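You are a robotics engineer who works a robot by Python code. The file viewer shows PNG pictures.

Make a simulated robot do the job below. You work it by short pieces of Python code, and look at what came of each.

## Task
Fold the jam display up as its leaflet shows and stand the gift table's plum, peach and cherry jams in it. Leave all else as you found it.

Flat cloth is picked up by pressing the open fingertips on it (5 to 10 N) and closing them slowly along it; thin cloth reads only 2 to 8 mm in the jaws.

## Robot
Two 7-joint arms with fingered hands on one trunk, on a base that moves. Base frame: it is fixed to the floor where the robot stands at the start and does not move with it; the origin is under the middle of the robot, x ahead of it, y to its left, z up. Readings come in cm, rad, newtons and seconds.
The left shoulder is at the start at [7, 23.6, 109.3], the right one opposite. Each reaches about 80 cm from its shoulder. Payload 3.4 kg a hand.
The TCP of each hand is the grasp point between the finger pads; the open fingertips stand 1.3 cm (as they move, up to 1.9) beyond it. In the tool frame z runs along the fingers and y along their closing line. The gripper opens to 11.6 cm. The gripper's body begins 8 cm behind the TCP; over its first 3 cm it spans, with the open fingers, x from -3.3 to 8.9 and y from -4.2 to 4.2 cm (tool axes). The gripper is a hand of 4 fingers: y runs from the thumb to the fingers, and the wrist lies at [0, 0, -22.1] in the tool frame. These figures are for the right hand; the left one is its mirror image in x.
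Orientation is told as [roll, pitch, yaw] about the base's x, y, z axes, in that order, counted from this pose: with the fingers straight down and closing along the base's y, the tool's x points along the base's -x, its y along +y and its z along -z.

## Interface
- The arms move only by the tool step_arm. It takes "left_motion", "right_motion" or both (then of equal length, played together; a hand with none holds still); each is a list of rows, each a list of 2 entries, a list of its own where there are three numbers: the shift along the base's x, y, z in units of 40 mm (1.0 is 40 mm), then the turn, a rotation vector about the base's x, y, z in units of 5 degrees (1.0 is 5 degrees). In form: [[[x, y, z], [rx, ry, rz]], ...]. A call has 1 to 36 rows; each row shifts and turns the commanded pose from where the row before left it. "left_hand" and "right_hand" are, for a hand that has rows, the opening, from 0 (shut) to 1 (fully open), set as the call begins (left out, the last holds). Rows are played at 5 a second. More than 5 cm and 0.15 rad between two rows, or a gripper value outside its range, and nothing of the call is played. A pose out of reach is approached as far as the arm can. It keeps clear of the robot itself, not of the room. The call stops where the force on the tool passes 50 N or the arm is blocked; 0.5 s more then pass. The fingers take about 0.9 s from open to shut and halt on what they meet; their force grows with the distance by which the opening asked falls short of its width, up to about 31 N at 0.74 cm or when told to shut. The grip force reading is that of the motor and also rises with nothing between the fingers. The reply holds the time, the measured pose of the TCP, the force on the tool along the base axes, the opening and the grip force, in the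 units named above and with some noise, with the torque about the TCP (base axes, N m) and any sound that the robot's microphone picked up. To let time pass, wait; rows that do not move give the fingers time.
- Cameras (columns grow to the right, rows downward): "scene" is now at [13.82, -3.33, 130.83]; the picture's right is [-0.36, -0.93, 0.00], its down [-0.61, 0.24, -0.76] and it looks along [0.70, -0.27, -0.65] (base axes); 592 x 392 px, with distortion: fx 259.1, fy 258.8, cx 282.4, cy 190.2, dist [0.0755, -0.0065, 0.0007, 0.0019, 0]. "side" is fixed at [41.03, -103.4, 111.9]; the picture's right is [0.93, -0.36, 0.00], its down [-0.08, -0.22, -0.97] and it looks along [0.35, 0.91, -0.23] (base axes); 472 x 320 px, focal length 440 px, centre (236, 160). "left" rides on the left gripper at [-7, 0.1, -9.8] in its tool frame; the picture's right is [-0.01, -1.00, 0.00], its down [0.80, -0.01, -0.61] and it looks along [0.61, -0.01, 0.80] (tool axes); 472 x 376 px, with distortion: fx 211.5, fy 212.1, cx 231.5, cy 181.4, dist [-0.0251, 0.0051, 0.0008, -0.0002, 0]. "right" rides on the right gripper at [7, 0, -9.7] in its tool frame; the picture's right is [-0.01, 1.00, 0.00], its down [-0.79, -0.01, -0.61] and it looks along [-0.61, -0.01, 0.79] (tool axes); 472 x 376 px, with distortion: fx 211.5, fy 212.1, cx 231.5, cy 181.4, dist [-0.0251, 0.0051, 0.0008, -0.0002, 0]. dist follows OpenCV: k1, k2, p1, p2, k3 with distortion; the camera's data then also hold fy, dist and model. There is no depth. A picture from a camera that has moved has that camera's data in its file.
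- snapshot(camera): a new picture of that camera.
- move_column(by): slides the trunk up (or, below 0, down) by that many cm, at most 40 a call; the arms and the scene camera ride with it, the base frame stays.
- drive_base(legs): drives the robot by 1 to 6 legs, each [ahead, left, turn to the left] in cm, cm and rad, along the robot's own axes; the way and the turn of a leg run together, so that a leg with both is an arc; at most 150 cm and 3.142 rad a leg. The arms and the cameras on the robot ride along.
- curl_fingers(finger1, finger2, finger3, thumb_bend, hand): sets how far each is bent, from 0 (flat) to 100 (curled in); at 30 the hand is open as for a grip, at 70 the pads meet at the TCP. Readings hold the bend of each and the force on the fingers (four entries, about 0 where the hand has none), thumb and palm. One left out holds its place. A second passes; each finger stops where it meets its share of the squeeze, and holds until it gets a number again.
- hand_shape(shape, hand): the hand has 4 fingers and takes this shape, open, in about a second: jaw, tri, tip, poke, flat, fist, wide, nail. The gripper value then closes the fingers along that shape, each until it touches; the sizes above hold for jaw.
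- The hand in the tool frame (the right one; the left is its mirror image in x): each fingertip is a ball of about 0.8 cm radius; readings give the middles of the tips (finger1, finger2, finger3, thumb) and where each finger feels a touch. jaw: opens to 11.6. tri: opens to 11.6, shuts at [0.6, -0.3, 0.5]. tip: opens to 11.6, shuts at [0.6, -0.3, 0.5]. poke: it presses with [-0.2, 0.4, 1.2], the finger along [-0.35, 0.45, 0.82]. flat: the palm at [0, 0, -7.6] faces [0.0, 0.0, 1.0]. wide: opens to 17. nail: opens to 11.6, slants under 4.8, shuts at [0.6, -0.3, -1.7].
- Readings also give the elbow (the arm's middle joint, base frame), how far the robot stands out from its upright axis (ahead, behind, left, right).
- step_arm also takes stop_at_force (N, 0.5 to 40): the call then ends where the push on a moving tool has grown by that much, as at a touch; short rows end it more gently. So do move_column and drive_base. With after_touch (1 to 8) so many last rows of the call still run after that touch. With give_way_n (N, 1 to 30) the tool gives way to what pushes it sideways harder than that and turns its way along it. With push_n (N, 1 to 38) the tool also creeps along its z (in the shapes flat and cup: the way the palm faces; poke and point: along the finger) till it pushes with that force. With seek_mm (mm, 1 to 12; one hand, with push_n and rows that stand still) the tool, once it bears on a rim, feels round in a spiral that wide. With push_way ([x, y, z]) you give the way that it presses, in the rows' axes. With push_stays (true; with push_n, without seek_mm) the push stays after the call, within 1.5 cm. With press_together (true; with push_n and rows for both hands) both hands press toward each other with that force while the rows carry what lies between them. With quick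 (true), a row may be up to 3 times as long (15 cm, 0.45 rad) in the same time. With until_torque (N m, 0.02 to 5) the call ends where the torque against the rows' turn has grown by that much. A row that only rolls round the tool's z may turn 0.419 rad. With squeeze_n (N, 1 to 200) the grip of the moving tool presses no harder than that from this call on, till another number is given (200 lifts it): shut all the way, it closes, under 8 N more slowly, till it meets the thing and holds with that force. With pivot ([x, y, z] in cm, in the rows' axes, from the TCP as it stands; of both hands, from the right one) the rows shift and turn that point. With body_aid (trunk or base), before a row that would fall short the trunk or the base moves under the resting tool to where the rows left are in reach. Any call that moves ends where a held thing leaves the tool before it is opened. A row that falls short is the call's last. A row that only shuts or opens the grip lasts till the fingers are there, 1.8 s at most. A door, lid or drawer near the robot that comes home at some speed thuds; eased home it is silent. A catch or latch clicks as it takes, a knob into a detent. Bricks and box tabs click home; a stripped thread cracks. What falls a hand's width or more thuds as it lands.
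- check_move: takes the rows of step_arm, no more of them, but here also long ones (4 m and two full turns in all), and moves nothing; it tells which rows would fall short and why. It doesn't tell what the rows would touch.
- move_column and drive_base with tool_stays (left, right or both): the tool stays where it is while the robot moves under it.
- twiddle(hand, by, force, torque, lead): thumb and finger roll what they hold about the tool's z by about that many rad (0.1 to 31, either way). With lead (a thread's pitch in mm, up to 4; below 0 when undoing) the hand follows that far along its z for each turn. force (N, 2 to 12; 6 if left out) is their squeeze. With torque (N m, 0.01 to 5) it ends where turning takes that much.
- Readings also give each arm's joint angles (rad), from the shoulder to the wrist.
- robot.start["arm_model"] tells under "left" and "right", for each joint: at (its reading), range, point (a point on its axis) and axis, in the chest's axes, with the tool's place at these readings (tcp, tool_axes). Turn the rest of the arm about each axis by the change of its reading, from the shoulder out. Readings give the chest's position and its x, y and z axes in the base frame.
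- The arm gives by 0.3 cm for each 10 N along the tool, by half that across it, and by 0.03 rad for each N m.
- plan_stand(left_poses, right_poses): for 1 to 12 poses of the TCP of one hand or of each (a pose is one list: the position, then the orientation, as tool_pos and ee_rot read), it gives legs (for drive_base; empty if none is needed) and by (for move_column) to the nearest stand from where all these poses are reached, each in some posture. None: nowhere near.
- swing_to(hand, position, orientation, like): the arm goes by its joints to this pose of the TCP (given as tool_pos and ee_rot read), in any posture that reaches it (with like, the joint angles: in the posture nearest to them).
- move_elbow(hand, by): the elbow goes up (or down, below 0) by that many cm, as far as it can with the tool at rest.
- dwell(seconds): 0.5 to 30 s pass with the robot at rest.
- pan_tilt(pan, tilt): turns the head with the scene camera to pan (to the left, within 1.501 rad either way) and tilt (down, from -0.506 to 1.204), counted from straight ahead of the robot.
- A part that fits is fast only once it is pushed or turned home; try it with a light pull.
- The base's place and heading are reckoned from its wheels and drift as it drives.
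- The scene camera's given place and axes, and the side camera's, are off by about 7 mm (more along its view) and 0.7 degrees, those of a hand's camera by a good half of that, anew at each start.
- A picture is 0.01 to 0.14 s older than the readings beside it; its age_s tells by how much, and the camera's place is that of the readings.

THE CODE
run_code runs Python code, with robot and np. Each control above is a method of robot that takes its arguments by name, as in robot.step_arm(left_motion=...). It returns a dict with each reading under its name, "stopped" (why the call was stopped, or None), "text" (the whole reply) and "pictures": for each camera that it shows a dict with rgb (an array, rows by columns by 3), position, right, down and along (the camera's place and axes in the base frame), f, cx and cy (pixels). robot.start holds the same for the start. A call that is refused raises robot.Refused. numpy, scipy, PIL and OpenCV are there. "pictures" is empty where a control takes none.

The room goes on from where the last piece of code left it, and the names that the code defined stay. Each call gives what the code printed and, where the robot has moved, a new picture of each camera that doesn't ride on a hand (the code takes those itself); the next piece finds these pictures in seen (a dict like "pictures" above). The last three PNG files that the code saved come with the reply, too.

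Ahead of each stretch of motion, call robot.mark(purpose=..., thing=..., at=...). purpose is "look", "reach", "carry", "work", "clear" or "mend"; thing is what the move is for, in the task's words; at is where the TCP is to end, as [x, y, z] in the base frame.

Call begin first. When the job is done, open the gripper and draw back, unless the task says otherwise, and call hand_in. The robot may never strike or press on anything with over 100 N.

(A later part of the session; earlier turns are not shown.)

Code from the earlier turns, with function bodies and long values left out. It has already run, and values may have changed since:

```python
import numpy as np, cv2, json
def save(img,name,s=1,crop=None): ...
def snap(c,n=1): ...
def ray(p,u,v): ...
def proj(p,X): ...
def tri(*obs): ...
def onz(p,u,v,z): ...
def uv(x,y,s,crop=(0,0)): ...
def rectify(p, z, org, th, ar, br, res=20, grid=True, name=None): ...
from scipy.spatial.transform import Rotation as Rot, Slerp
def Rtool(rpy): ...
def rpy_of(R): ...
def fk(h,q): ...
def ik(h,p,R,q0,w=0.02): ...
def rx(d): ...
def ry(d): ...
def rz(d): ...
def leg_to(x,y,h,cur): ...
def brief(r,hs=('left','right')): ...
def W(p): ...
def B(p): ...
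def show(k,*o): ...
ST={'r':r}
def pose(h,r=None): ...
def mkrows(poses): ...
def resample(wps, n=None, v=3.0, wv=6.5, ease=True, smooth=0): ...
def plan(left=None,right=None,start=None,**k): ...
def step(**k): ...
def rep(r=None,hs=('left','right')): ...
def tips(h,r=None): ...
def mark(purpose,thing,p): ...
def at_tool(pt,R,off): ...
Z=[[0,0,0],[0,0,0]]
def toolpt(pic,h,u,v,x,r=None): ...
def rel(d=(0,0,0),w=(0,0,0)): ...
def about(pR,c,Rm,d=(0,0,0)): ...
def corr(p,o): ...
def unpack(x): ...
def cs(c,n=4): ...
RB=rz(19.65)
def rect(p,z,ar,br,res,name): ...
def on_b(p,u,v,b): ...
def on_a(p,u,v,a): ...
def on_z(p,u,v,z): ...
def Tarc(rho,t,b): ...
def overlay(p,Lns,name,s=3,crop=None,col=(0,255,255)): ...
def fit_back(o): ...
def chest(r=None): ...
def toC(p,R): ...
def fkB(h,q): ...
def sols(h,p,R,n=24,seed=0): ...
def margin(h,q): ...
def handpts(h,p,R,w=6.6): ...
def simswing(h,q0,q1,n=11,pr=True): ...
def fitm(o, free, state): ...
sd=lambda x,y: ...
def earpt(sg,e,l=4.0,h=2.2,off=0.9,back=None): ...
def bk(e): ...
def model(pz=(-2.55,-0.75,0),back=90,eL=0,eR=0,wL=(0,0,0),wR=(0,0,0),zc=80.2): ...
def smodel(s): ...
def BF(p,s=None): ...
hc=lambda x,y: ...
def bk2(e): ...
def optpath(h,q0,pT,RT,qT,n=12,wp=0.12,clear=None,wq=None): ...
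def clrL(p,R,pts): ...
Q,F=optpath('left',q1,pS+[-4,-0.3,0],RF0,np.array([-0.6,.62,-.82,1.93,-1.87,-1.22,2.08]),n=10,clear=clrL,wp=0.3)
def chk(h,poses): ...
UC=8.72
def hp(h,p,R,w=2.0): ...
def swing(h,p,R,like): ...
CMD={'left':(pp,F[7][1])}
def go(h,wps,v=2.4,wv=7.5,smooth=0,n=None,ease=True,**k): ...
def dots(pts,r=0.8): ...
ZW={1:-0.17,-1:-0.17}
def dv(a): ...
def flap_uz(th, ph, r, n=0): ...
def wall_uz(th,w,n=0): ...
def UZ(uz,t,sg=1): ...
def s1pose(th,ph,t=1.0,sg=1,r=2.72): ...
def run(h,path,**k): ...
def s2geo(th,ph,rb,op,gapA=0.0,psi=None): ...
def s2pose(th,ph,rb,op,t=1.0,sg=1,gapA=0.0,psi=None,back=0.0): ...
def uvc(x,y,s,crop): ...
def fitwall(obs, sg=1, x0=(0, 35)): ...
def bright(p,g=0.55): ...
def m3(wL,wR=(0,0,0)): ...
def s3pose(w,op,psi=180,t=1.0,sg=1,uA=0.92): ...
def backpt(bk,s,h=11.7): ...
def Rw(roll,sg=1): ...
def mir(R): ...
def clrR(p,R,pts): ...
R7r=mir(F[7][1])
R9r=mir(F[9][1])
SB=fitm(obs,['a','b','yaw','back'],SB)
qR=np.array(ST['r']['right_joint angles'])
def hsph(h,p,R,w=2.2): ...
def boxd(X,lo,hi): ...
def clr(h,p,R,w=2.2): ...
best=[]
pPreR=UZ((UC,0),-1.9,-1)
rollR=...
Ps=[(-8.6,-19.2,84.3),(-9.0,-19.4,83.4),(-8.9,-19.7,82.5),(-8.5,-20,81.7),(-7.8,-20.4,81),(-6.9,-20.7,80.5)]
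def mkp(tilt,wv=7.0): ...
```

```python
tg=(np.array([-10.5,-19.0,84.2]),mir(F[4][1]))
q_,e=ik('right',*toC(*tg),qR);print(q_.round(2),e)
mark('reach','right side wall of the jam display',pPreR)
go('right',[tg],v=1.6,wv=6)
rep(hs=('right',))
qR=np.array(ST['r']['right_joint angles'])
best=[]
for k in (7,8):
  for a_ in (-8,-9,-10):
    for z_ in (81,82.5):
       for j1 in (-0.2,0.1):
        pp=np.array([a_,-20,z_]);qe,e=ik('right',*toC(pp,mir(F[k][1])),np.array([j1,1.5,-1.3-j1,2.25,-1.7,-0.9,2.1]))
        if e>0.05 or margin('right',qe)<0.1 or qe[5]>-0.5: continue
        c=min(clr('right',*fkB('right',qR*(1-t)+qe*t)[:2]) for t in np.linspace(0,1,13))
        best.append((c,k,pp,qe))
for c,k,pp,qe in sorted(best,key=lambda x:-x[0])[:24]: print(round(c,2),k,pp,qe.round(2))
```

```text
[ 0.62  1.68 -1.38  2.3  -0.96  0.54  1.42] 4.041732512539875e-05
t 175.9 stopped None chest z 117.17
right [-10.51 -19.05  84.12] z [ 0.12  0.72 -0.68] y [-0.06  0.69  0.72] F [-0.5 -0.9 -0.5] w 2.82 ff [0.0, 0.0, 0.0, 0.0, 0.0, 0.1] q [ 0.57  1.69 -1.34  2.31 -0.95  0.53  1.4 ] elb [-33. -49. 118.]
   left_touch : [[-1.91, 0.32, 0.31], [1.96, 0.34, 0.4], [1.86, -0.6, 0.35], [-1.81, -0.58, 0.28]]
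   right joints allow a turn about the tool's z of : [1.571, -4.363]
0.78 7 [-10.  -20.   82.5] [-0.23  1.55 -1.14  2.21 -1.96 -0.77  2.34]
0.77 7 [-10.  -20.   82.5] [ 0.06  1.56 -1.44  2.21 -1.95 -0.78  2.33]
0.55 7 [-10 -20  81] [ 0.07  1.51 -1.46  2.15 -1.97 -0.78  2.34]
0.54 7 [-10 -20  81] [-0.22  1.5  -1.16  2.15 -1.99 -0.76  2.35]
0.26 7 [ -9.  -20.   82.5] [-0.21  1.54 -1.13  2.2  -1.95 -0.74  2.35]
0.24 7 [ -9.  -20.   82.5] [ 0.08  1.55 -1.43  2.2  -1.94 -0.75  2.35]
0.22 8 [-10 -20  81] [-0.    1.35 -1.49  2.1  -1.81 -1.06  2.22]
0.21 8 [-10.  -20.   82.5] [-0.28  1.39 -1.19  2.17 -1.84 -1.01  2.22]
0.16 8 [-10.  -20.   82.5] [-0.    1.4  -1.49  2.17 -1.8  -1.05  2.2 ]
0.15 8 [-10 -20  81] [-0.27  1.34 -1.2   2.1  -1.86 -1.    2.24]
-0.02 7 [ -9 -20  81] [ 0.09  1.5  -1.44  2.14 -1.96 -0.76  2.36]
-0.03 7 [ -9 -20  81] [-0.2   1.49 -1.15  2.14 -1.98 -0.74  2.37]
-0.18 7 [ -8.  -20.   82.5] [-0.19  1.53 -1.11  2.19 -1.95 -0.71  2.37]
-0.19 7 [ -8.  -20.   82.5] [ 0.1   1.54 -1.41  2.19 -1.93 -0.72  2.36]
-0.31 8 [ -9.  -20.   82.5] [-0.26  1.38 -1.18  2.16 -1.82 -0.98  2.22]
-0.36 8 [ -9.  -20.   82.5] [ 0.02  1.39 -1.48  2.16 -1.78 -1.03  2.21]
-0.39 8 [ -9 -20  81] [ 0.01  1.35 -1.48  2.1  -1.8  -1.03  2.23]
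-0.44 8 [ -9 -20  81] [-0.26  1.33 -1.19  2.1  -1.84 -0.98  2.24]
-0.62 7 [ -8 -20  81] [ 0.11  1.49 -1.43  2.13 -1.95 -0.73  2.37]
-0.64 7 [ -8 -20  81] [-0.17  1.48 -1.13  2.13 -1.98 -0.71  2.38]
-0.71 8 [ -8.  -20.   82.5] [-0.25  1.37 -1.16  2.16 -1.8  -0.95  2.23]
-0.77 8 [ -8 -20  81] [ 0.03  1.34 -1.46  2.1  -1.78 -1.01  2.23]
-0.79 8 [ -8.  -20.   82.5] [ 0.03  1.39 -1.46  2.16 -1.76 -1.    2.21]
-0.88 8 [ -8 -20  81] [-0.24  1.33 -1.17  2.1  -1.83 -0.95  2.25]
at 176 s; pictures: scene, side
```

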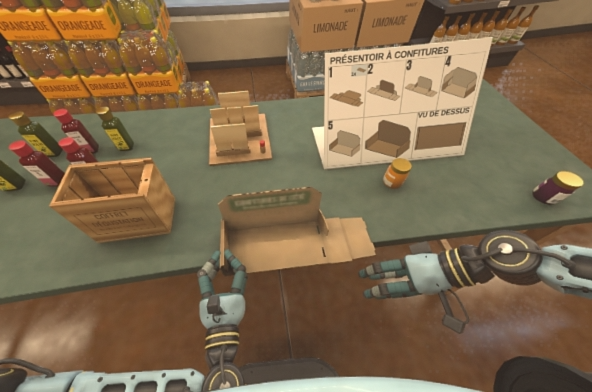

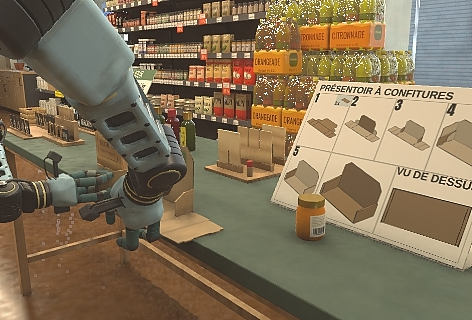

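```python
pp=np.array([-11,-19.5,83.]);qe,e=ik('right',*toC(pp,R7r),np.array([0.1,1.55,-1.42,2.25,-1.8,-0.8,2.2]))
c=min(clr('right',*fkB('right',qR*(1-t)+qe*t)[:2]) for t in np.linspace(0,1,13));print(qe.round(2),e,c)
if c>1.0:
    swing('right',pp,R7r,qe);CMD['right']=(pp,R7r)
    rep(hs=('right',))
    ps=resample([CMD['right'],(np.array([-8.2,-20.4,81.0]),R9r),(pPreR,Rw(0,-1))],v=2.4,wv=7.5,smooth=1)
    fine=resample([ps[-1]]+rollR,n=24,ease=False)
    ck=chk('right',ps+fine[1:]);print(ck)
    if ck[0]=='every row is in reach':
        pr1=cs('right',6)
        run('right',ps[1:])
        rep()
        pr2=cs('right',6);pc=cs('scene',6)
        overlay(bright(pr1,0.8),m3((90,80,100)),'a.png',2.5)
        overlay(bright(pr2,0.7),m3((90,80,100)),'b.png',2.5)
        M=m3((90,80,100));M.update(dots(tips('right')))
        overlay(pc,M,'c.png',10,(300,190,410,300))
```

```text
[ 0.06  1.57 -1.46  2.24 -1.95 -0.79  2.3 ] 1.0080905536863521e-05 1.4858037300165856
t 177.8 stopped None chest z 117.17
right [-11.22 -19.48  82.93] z [ 0.75  0.59 -0.28] y [0.03 0.39 0.92] F [ 1.1 -0.1  0.5] w 2.87 ff [0.0, 0.1, 0.1, 0.0, 0.1, 0.0] q [ 0.25  1.57 -1.67  2.24 -1.95 -0.8   2.29] elb [-33. -49. 114.]
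   left_touch : [[-1.81, 0.39, 0.36], [1.87, 0.41, 0.44], [1.89, -0.62, 0.39], [-1.83, -0.63, 0.31]]
['every row is in reach']
t 180.2 stopped None chest z 117.17
left [-0.57 10.94 83.26] z [ 1.   -0.01 -0.01] y [ 0.01  1.   -0.01] F [0.4 0.4 1. ] w 0.85 ff [19.2, 20.7, 19.5, 0.0, 20.5, 0.1] q [ 0.33  0.65 -1.72  1.96 -1.28 -1.66 -2.84] elb [-20.  39.  95.]
right [ -5.56 -21.04  79.98] z [ 1.   -0.01 -0.  ] y [ 0. -0.  1.] F [ 0.2 -0.4 -0.1] w 2.87 ff [0.0, 0.0, 0.1, 0.0, 0.0, 0.0] q [ 0.1   1.01 -1.57  1.95 -1.52 -1.47  2.2 ] elb [-31. -43. 100.]
   left_touch : [[-1.88, 0.39, 0.44], [1.96, 0.41, 0.36], [1.83, -0.68, 0.4], [-1.8, -0.66, 0.28]]
   right joints allow a turn about the tool's z of : [0.698, -5.236]
at 180 s; pictures: scene, side, a.png, b.png, c.png
```

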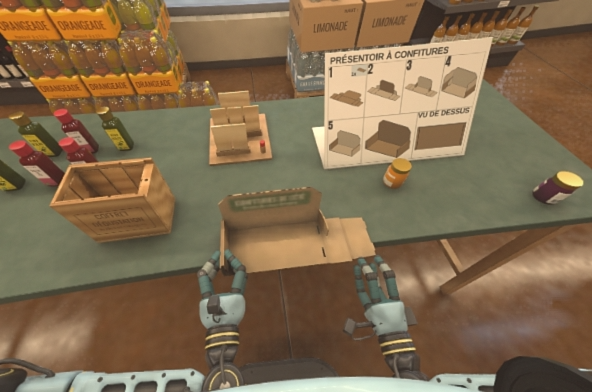

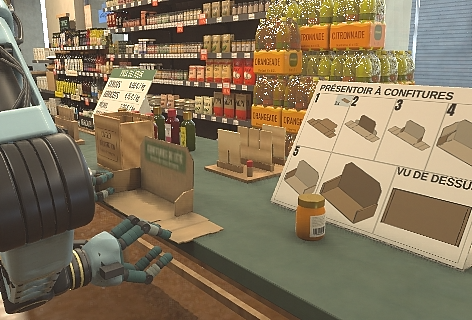

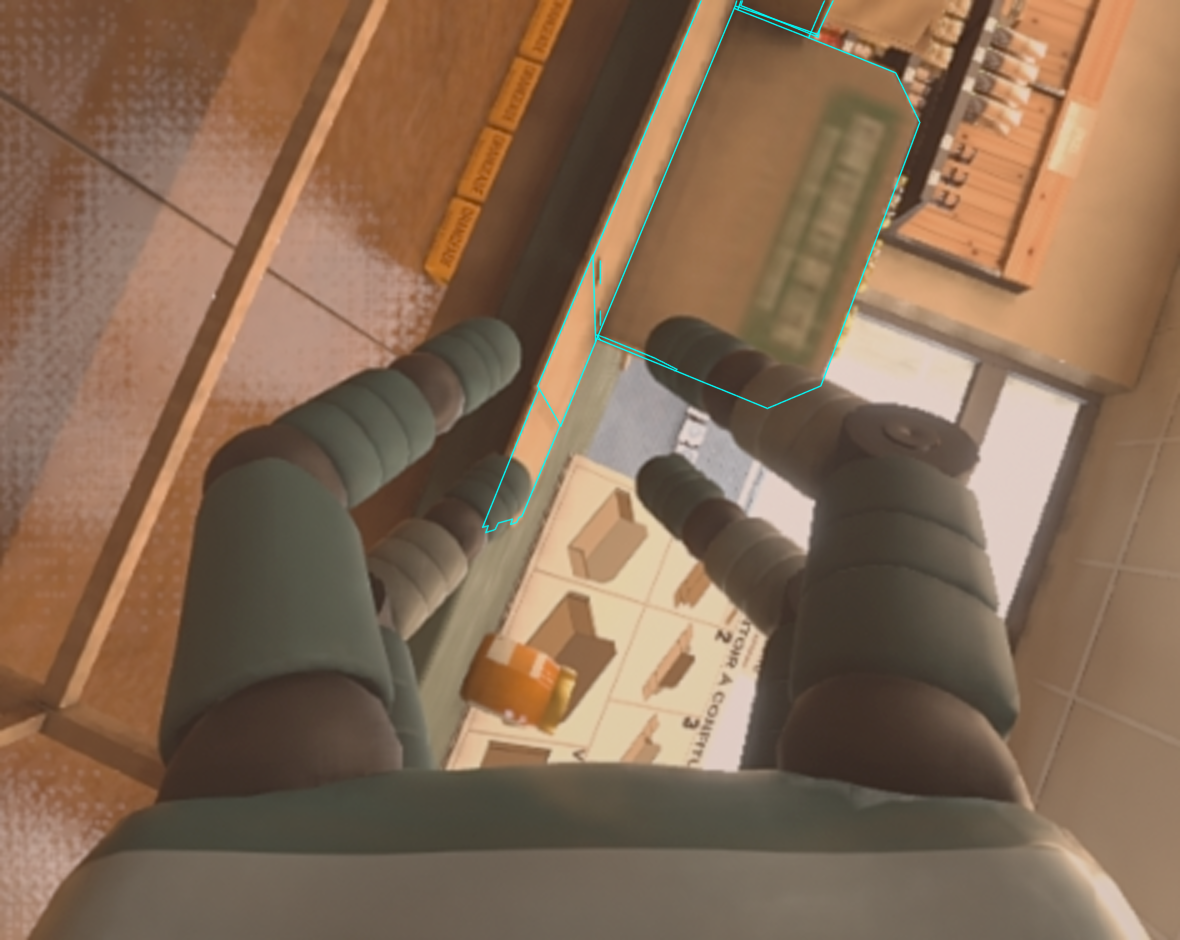

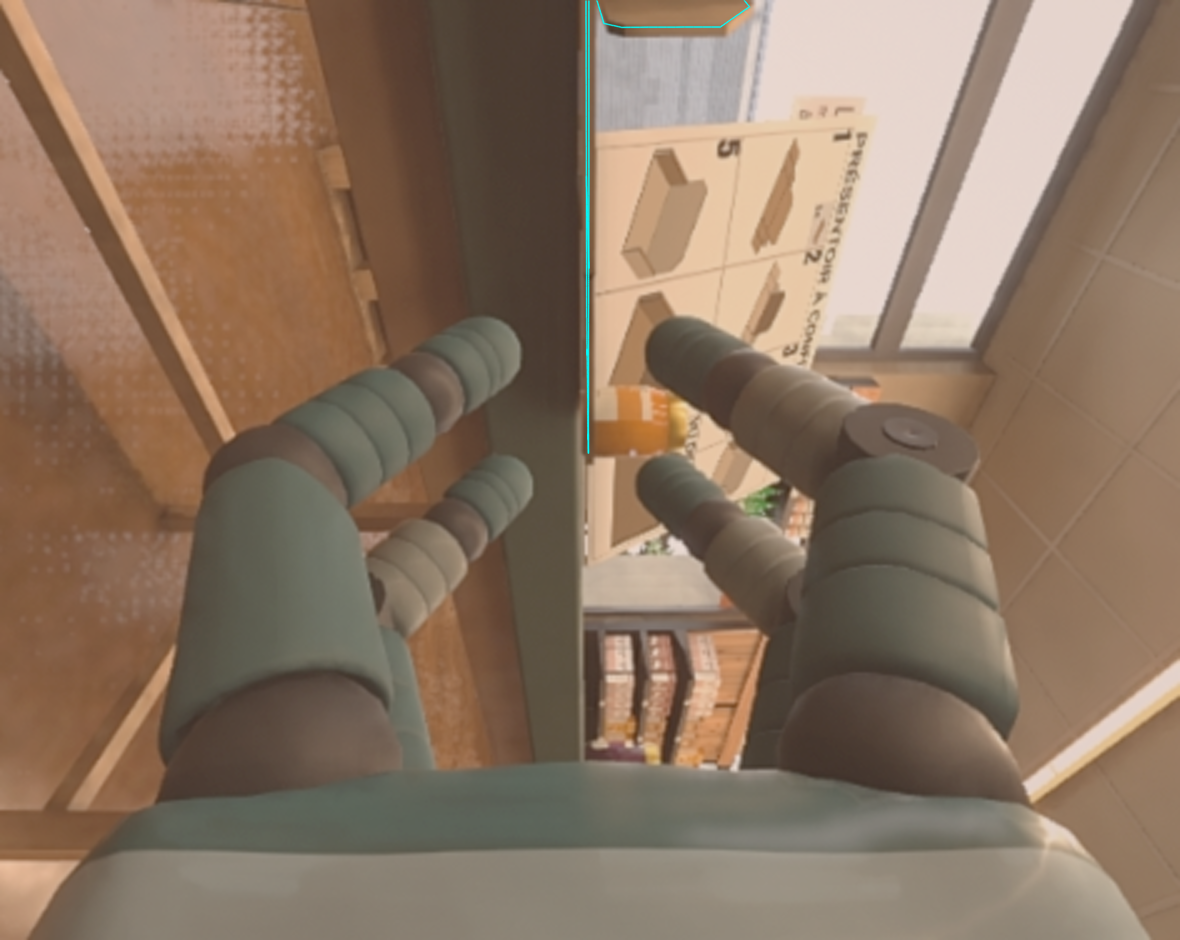

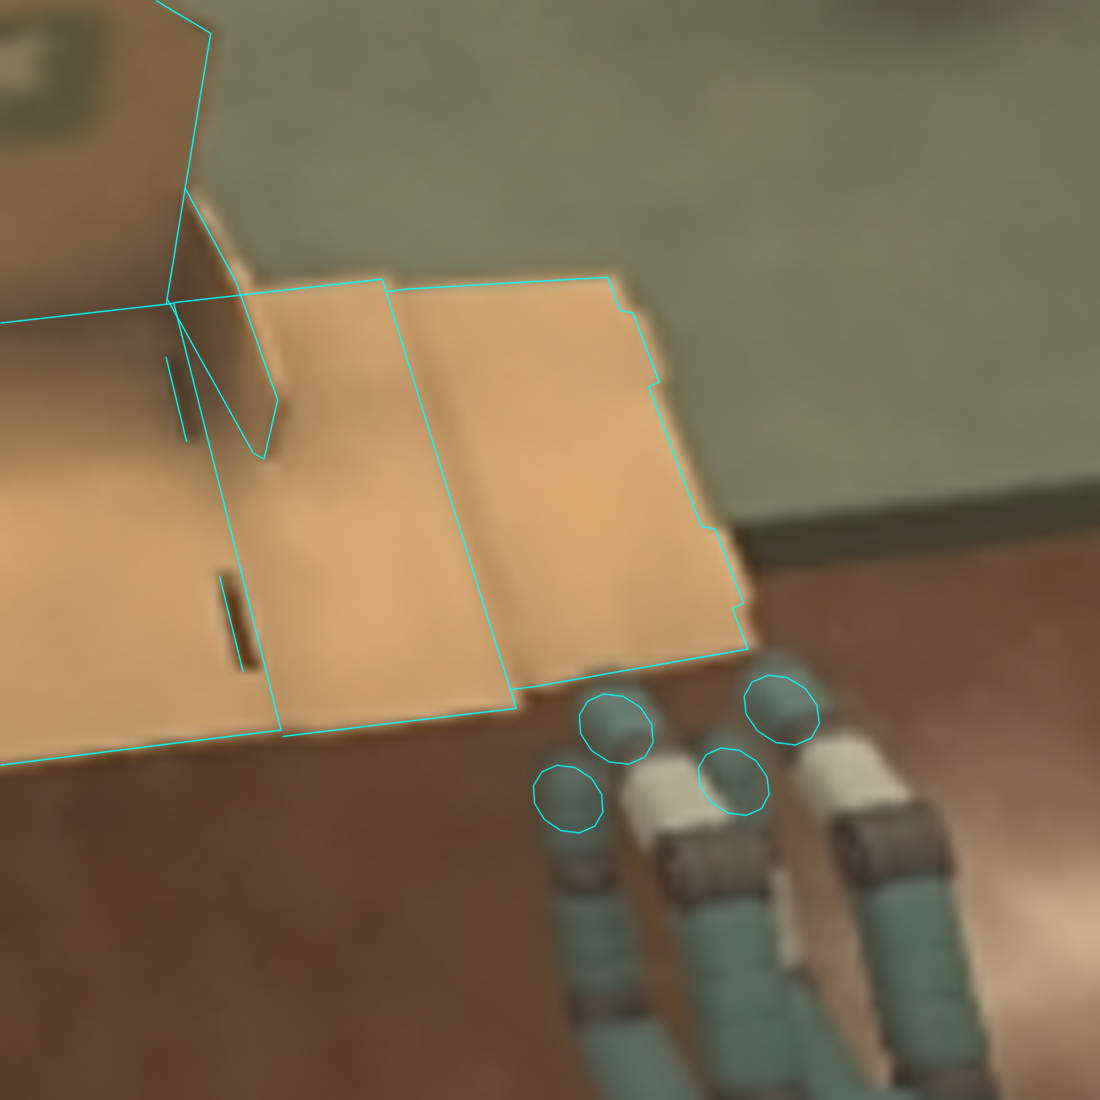

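```python
SB['b']-=0.12; ZW[-1]=-0.08
def f3(th,p1,p2,r,n=0):
    return np.array([0,0.11])+5.45*dv(th)+0.52*dv(th+p1)+r*dv(th+p1+p2)+(0.11+n)*dv(th+p1+p2-90)
TT=1.6
def s1r(th,p1,p2,c=0.0,t=TT): return (UZ(f3(th,p1,p2,2.75)-c*dv(th),t,-1),Rw(th+p1+p2,-1))
mark('reach','right side wall of the jam display',s1r(0,0,0)[0])
go('right',[s1r(0,0,0,t=-1.0),s1r(0,0,0)],v=1.2,stop_at_force=6)
rep()
if ST['r']['stopped'] is None:
    K=[(0,0,0,0),(10,9,8,0.05),(20,20,13,0.15),(22,40,14,0.15),(22,56,14,0.05),(20,56,30,-0.1),(18,54,44,-0.1)]
    path=resample([s1r(*k) for k in K],v=1.0,wv=7.5)
    mark('work','right side wall of the jam display',path[-1][0])
    run('right',[path[0]]+path,right_hand=0.0,squeeze_n=20)
    rep();print((RB.T@np.array(ST['r']['right_torque'])).round(3))
    pr2=cs('right',6);pc=cs('scene',6)
    overlay(bright(pr2,0.6),m3((90,80,100),(18,54,44)),'a.png',2.5)
    save(bright(pr2,0.5)['rgb'],'b.png',10,(185,90,285,220))
    M=m3((90,80,100),(18,54,44));M.update(dots(tips('right')))
    overlay(pc,M,'c.png',6,(190,150,390,290))
```

```text
t 182.2 stopped None chest z 117.17
left [-0.57 10.94 83.26] z [ 1.   -0.01 -0.01] y [ 0.01  1.   -0.01] F [-0.1 -0.5  0.8] w 0.85 ff [19.2, 20.6, 19.6, 0.1, 20.5, 0.0] q [ 0.33  0.65 -1.72  1.96 -1.28 -1.66 -2.84] elb [-20.  39.  95.]
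right [ -2.11 -21.06  80.15] z [ 1.   -0.01 -0.  ] y [ 0. -0.  1.] F [-0.2  0.2  0.6] w 2.87 ff [0.1, 0.1, 0.0, 0.0, 0.0, 0.0] q [ 0.15  1.   -1.52  1.93 -1.46 -1.4   2.2 ] elb [-30. -43. 100.]
   left_touch : [[-1.87, 0.47, 0.39], [1.88, 0.42, 0.41], [1.89, -0.6, 0.3], [-1.8, -0.58, 0.27]]
   right joints allow a turn about the tool's z of : [0.698, -5.236]
t 188.0 stopped None chest z 117.14
left [-0.51 10.75 83.25] z [ 1.   -0.01 -0.01] y [ 0.01  1.   -0.01] F [-1.1 -3.   0.2] w 0.86 ff [20.6, 18.2, 21.9, 0.0, 19.7, 0.1] q [ 0.33  0.65 -1.72  1.96 -1.29 -1.66 -2.84] elb [-20.  39.  95.]
right [ -1.85 -16.48  84.89] z [ 1.   -0.01 -0.  ] y [ 0.01  0.9  -0.44] F [ 0.7  2.4 -0.2] w 0.4 ff [21.0, 16.7, 19.3, 0.0, 13.9, 0.1] q [ 0.22  0.96 -1.58  2.12 -1.39 -1.44 -0.04] elb [-29. -43.  99.]
   left_touch : [[-1.87, 0.41, 0.45], [1.87, 0.37, 0.41], [1.91, -0.6, 0.42], [-1.85, -0.57, 0.47]]
   right_touch : [[1.88, 0.12, 0.42], [-1.86, 0.26, 0.34], [-1.91, -0.09, 0.35], [1.94, -0.14, 0.22]]
   right joints allow a turn about the tool's z of : [2.967, -2.967]
[ 0.178  0.022 -0.02 ]
at 188 s; pictures: scene, side, a.png, b.png, c.png
```

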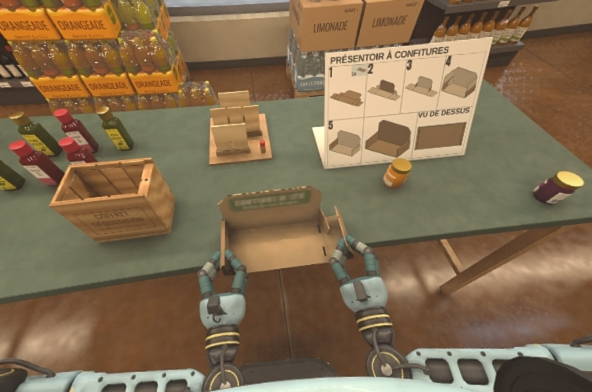

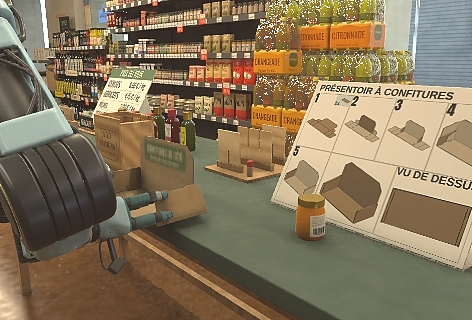

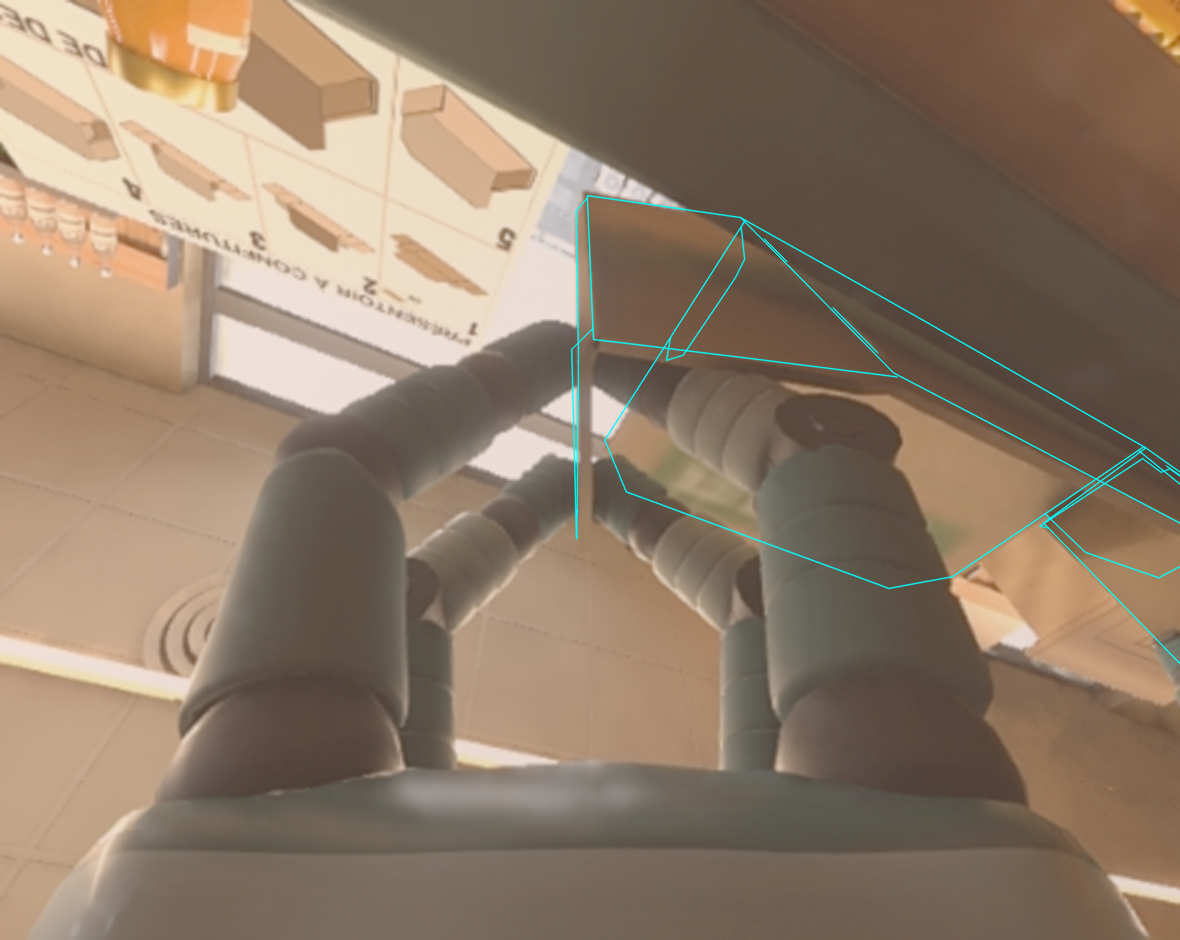

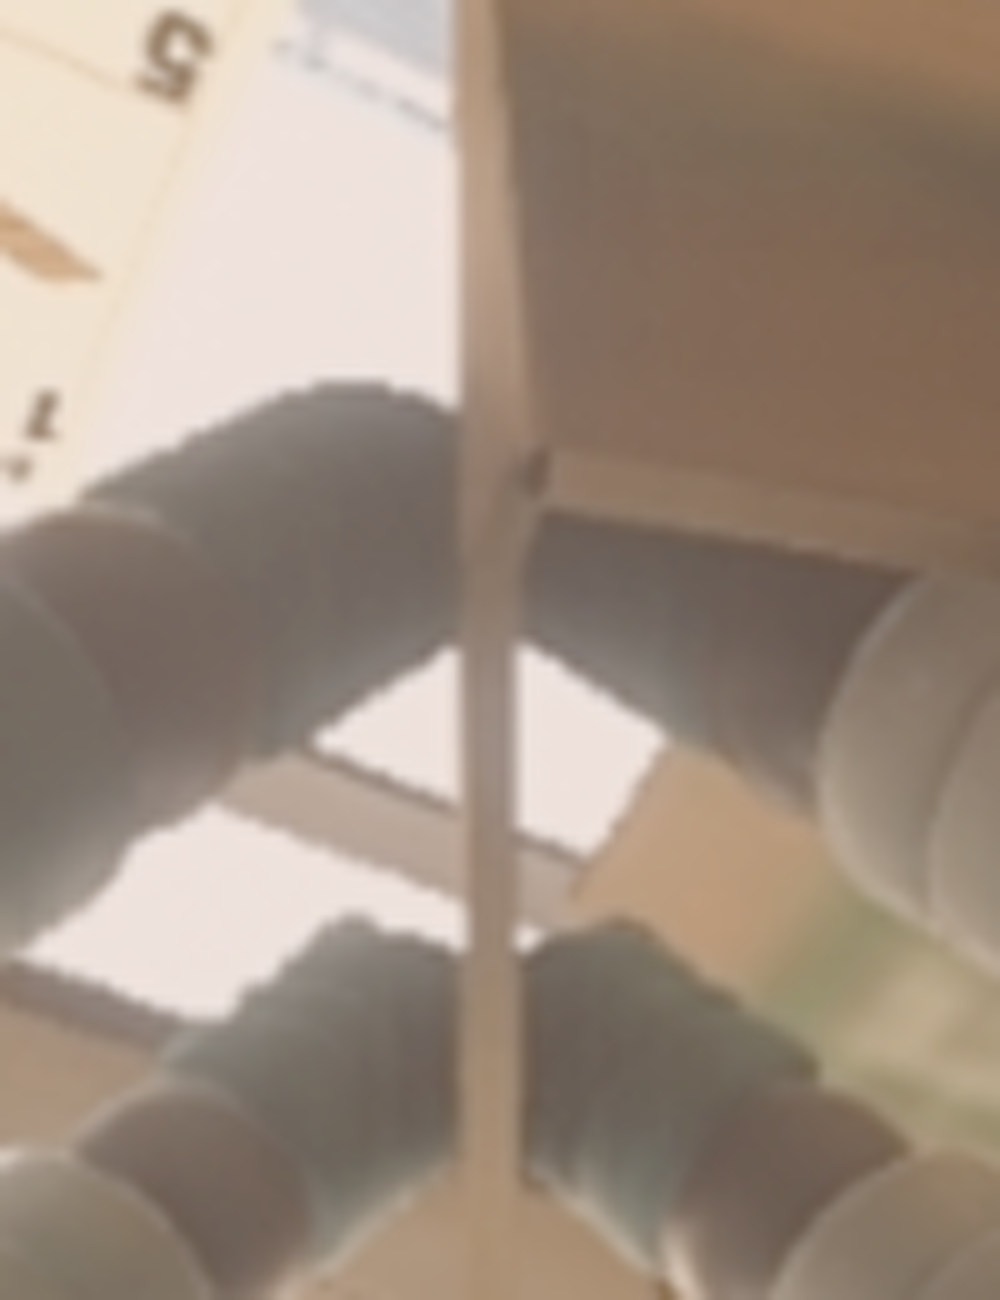

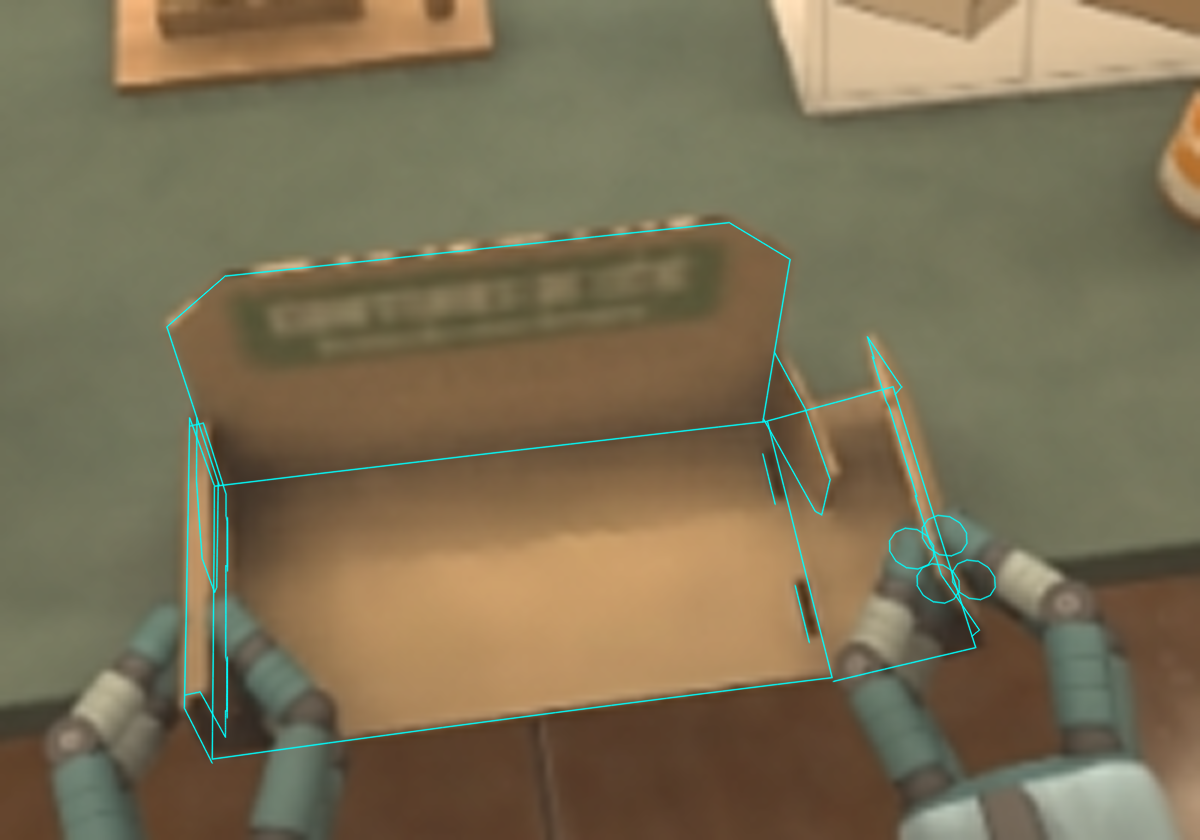

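```python
go('right',[s1r(9,72,24),s1r(1,74,21)],v=0.8,wv=6,right_hand=0.0,squeeze_n=200)
rep();print((RB.T@np.array(ST['r']['right_torque'])).round(3))
pr2=cs('right',6);save(bright(pr2,0.5)['rgb'],'a.png',10,(185,90,285,220))
rows=[rel((0,-0.05,-0.1))]*2+[rel((0,-0.13,-0.05))]*4+[Z]*2
r=step(right_motion=rows,push_n=33,push_way=[0,0,-1])
rep();print((RB.T@np.array(ST['r']['right_torque'])).round(3),r['right_fingertips'])
pr2=cs('right',6);save(bright(pr2,0.5)['rgb'],'b.png',10,(185,90,285,220))
pc=cs('scene',6);M=m3((90,80,100),(0,20,72));M.update(dots(tips('right')))
overlay(pc,M,'c.png',6,(190,150,390,290))
```

```text
t 189.7 stopped None chest z 117.14
left [-0.51 10.79 83.24] z [ 1.   -0.01 -0.01] y [ 0.01  1.   -0.01] F [ 0.4 -3.6  1.2] w 0.86 ff [19.5, 19.3, 20.8, 0.1, 20.9, 0.0] q [ 0.33  0.65 -1.72  1.96 -1.29 -1.66 -2.84] elb [-20.  39.  95.]
right [ -1.82 -17.73  83.56] z [ 1.   -0.01 -0.  ] y [ 0.01  0.99 -0.1 ] F [-0.5  3.1  1.8] w 0.33 ff [29.2, 26.6, 28.8, 0.1, 24.4, 0.1] q [ 0.23  0.98 -1.59  2.07 -1.4  -1.44  0.38] elb [-29. -43. 100.]
   left_touch : [[-1.83, 0.27, 0.32], [1.87, 0.35, 0.42], [1.93, -0.53, 0.42], [-1.81, -0.63, 0.45]]
   right_touch : [[1.96, 0.15, 0.34], [-1.92, 0.23, 0.27], [-1.97, -0.2, 0.47], [1.96, -0.1, 0.25]]
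   right joints allow a turn about the tool's z of : [2.618, -3.316]
[ 0.161 -0.026  0.03 ]
t 191.4 stopped None chest z 117.15
left [-0.74 10.84 83.45] z [ 1.   -0.01  0.  ] y [ 0.01  1.   -0.01] F [-0.6 -3.5 -0.2] w 0.87 ff [21.0, 18.4, 19.4, 0.0, 23.4, 0.1] q [ 0.33  0.64 -1.72  1.94 -1.3  -1.66 -2.84] elb [-20.  39.  95.]
right [ -1.92 -18.19  82.89] z [ 1.   -0.01  0.02] y [ 0.01  1.   -0.1 ] F [-0.4  3.6 29.1] w 0.45 ff [34.4, 28.7, 30.3, 0.0, 26.8, 0.0] q [ 0.22  0.97 -1.59  2.01 -1.43 -1.44  0.42] elb [-29. -42. 100.]
   left_mean force : [1.13, -3.42, -0.47]
   left_touch : [[-1.93, 0.34, 0.32], [1.89, 0.45, 0.37], [1.75, -0.64, 0.38], [-1.85, -0.58, 0.47]]
   right_mean force : [-2.05, 1.91, 27.88]
   right_touch : [[1.92, 0.1, 0.35], [-1.93, 0.22, 0.32], [-1.85, -0.06, 0.4], [1.83, -0.21, 0.17]]
   right joints allow a turn about the tool's z of : [2.443, -3.491]
[ 0.353 -0.2   -0.06 ] [[1.89, 0.67, 0.39], [-1.88, 0.57, 0.36], [-1.92, -0.55, 0.34], [1.79, -0.59, 0.19]]
at 192 s; pictures: scene, side, a.png, b.png, c.png
```

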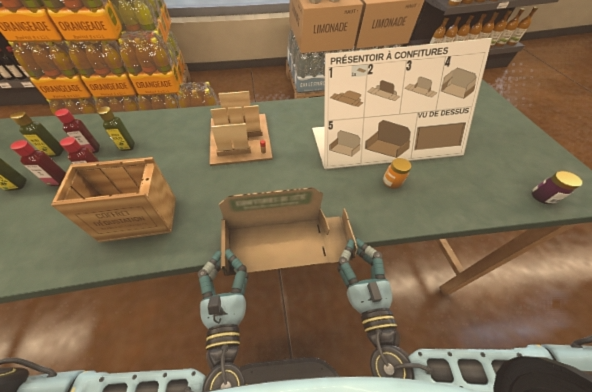

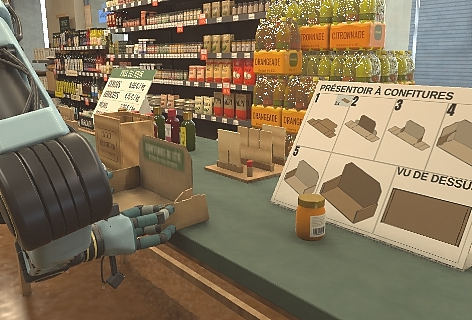

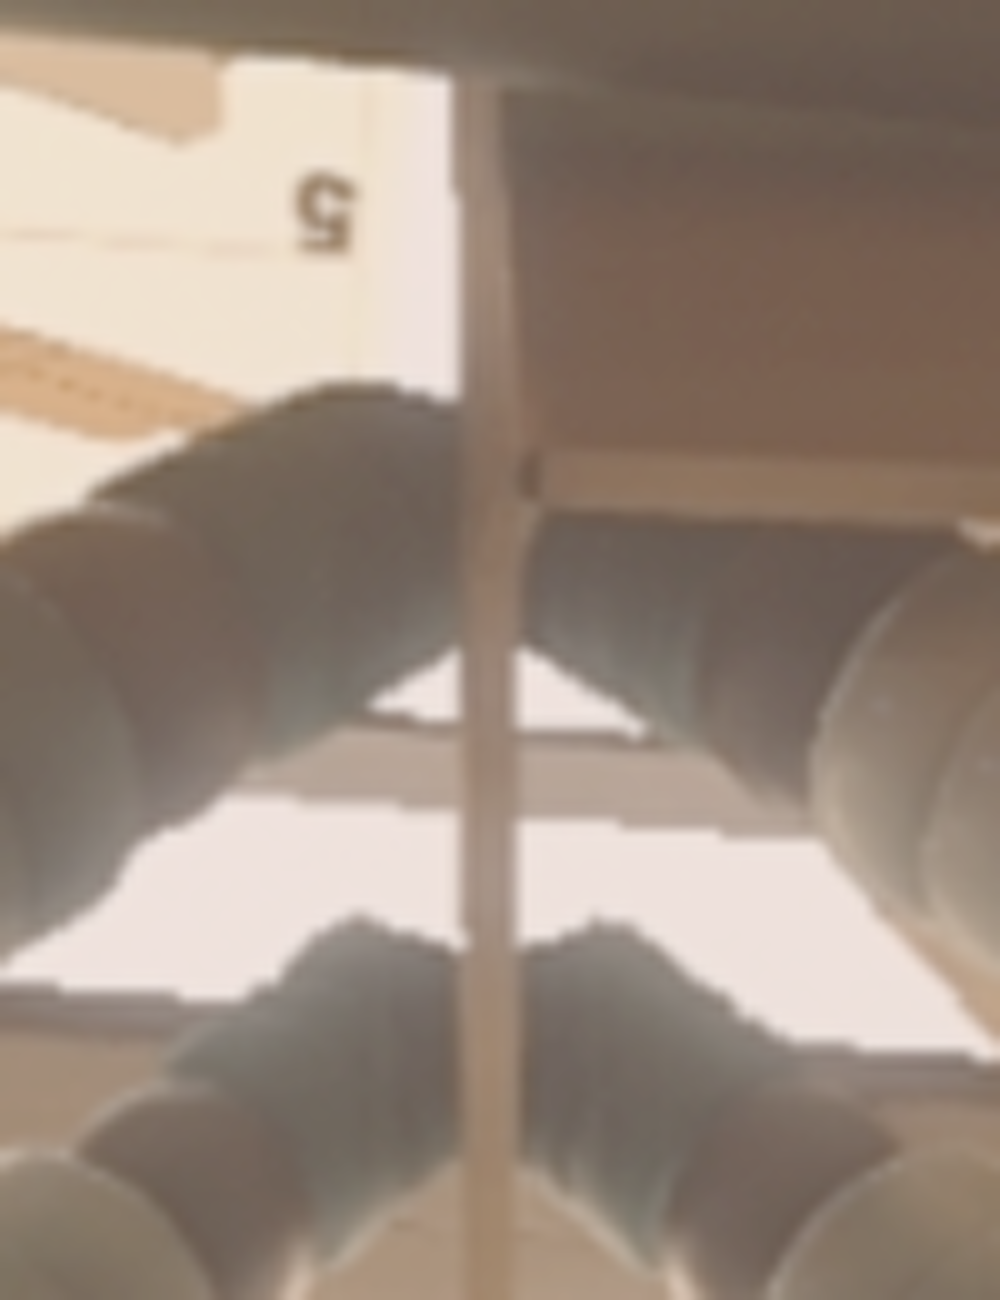

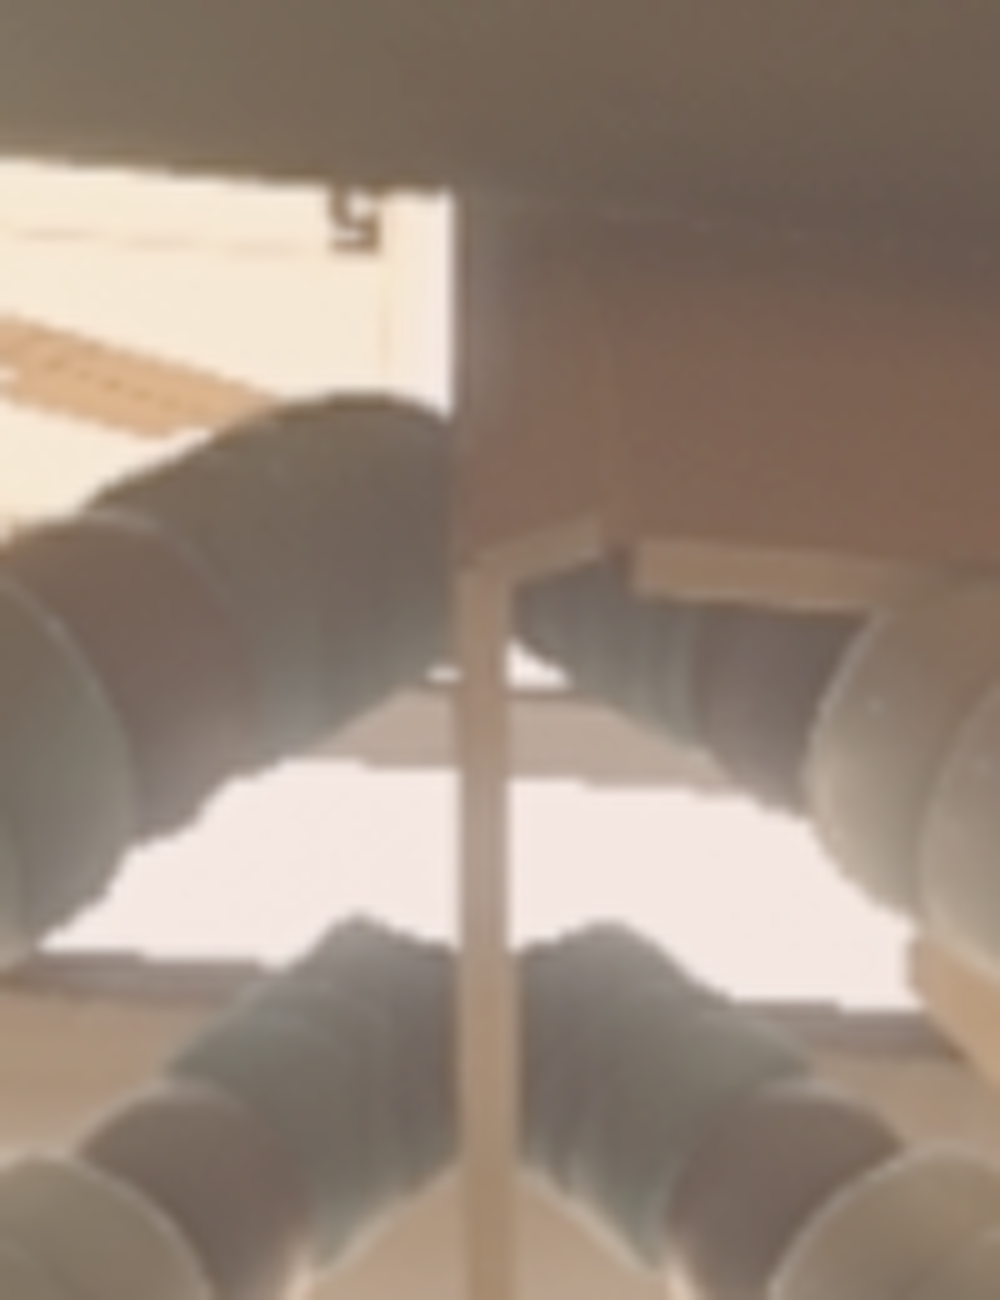

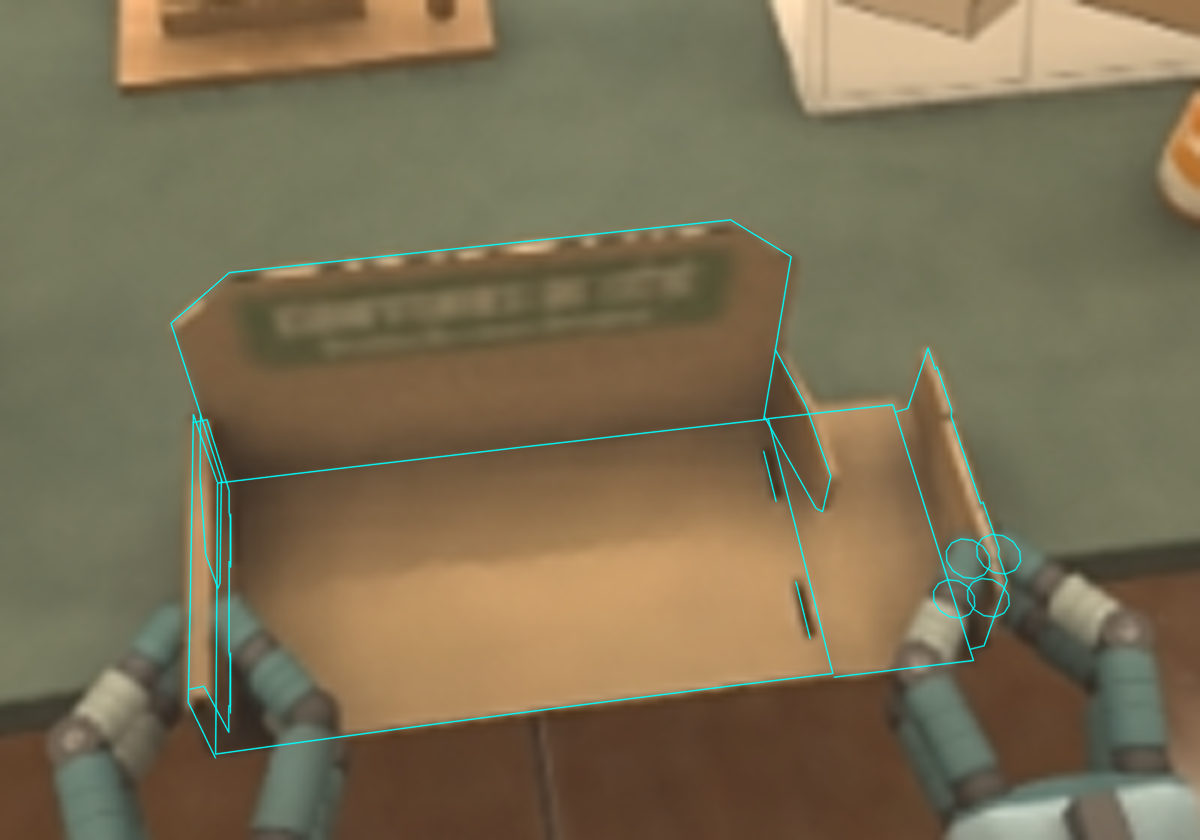

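```python
step(right_motion=[rel((0,0.15,0.7)),rel((0,0.15,0.7))])
rep(hs=('right',))
CMD['right']=pose('right')
OP=3.3
pb=s2pose(1,52,3.2,OP,t=-1.7,back=0.6,sg=-1)
p0=CMD['right'][0]
mark('reach','right side wall of the jam display',pb[0])
go('right',[(p0+[-1.3,-0.1,0.1],Rw(97,-1)),(p0+[-3.3,-0.3,0.0],Rw(100,-1)),pb],v=1.4,wv=7.5,right_hand=OP/11.6,squeeze_n=22)
rep()
pr2=cs('right',6);overlay(bright(pr2,0.55),m3((90,80,100),(1,26,26)),'a.png',5,(140,90,330,260))
pc=cs('scene',6);M=m3((90,80,100),(1,26,26));M.update(dots(tips('right')))
overlay(pc,M,'c.png',6,(190,150,390,290))
```

```text
t 192.5 stopped None chest z 117.0
right [ -1.91 -18.02  83.15] z [ 1.   -0.01  0.  ] y [ 0.01  1.   -0.1 ] F [-0.3 -0.1  0.5] w 0.43 ff [28.9, 28.0, 28.9, 0.0, 28.1, 0.1] q [ 0.22  0.98 -1.58  2.06 -1.41 -1.44  0.39] elb [-29. -43. 100.]
   left_touch : [[-1.91, 0.38, 0.24], [1.98, 0.41, 0.43], [1.87, -0.58, 0.37], [-1.84, -0.63, 0.37]]
   right_touch : [[1.89, 0.1, 0.37], [-1.94, 0.2, 0.28], [-1.86, -0.14, 0.39], [1.92, -0.23, 0.23]]
   right joints allow a turn about the tool's z of : [2.618, -3.316]
t 194.9 stopped None chest z 117.02
left [-0.64 10.91 83.33] z [ 1.   -0.01 -0.01] y [ 0.01  1.   -0.01] F [-0.6 -0.8  0.1] w 0.87 ff [21.5, 20.0, 20.4, 0.0, 21.1, 0.1] q [ 0.33  0.65 -1.72  1.96 -1.29 -1.66 -2.84] elb [-20.  40.  95.]
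right [ -5.27 -20.94  79.18] z [ 1.   -0.01 -0.  ] y [ 0.01  0.76 -0.65] F [ 0.6 -1.   0.5] w 3.43 ff [0.0, 0.0, 0.0, 0.0, 0.0, 0.1] q [ 0.14  0.99 -1.62  1.91 -1.5  -1.48 -0.06] elb [-30. -43. 100.]
   left_touch : [[-1.94, 0.28, 0.3], [1.89, 0.45, 0.37], [1.84, -0.54, 0.4], [-1.86, -0.64, 0.35]]
   right joints allow a turn about the tool's z of : [2.967, -2.967]
at 195 s; pictures: scene, side, a.png, c.png
```

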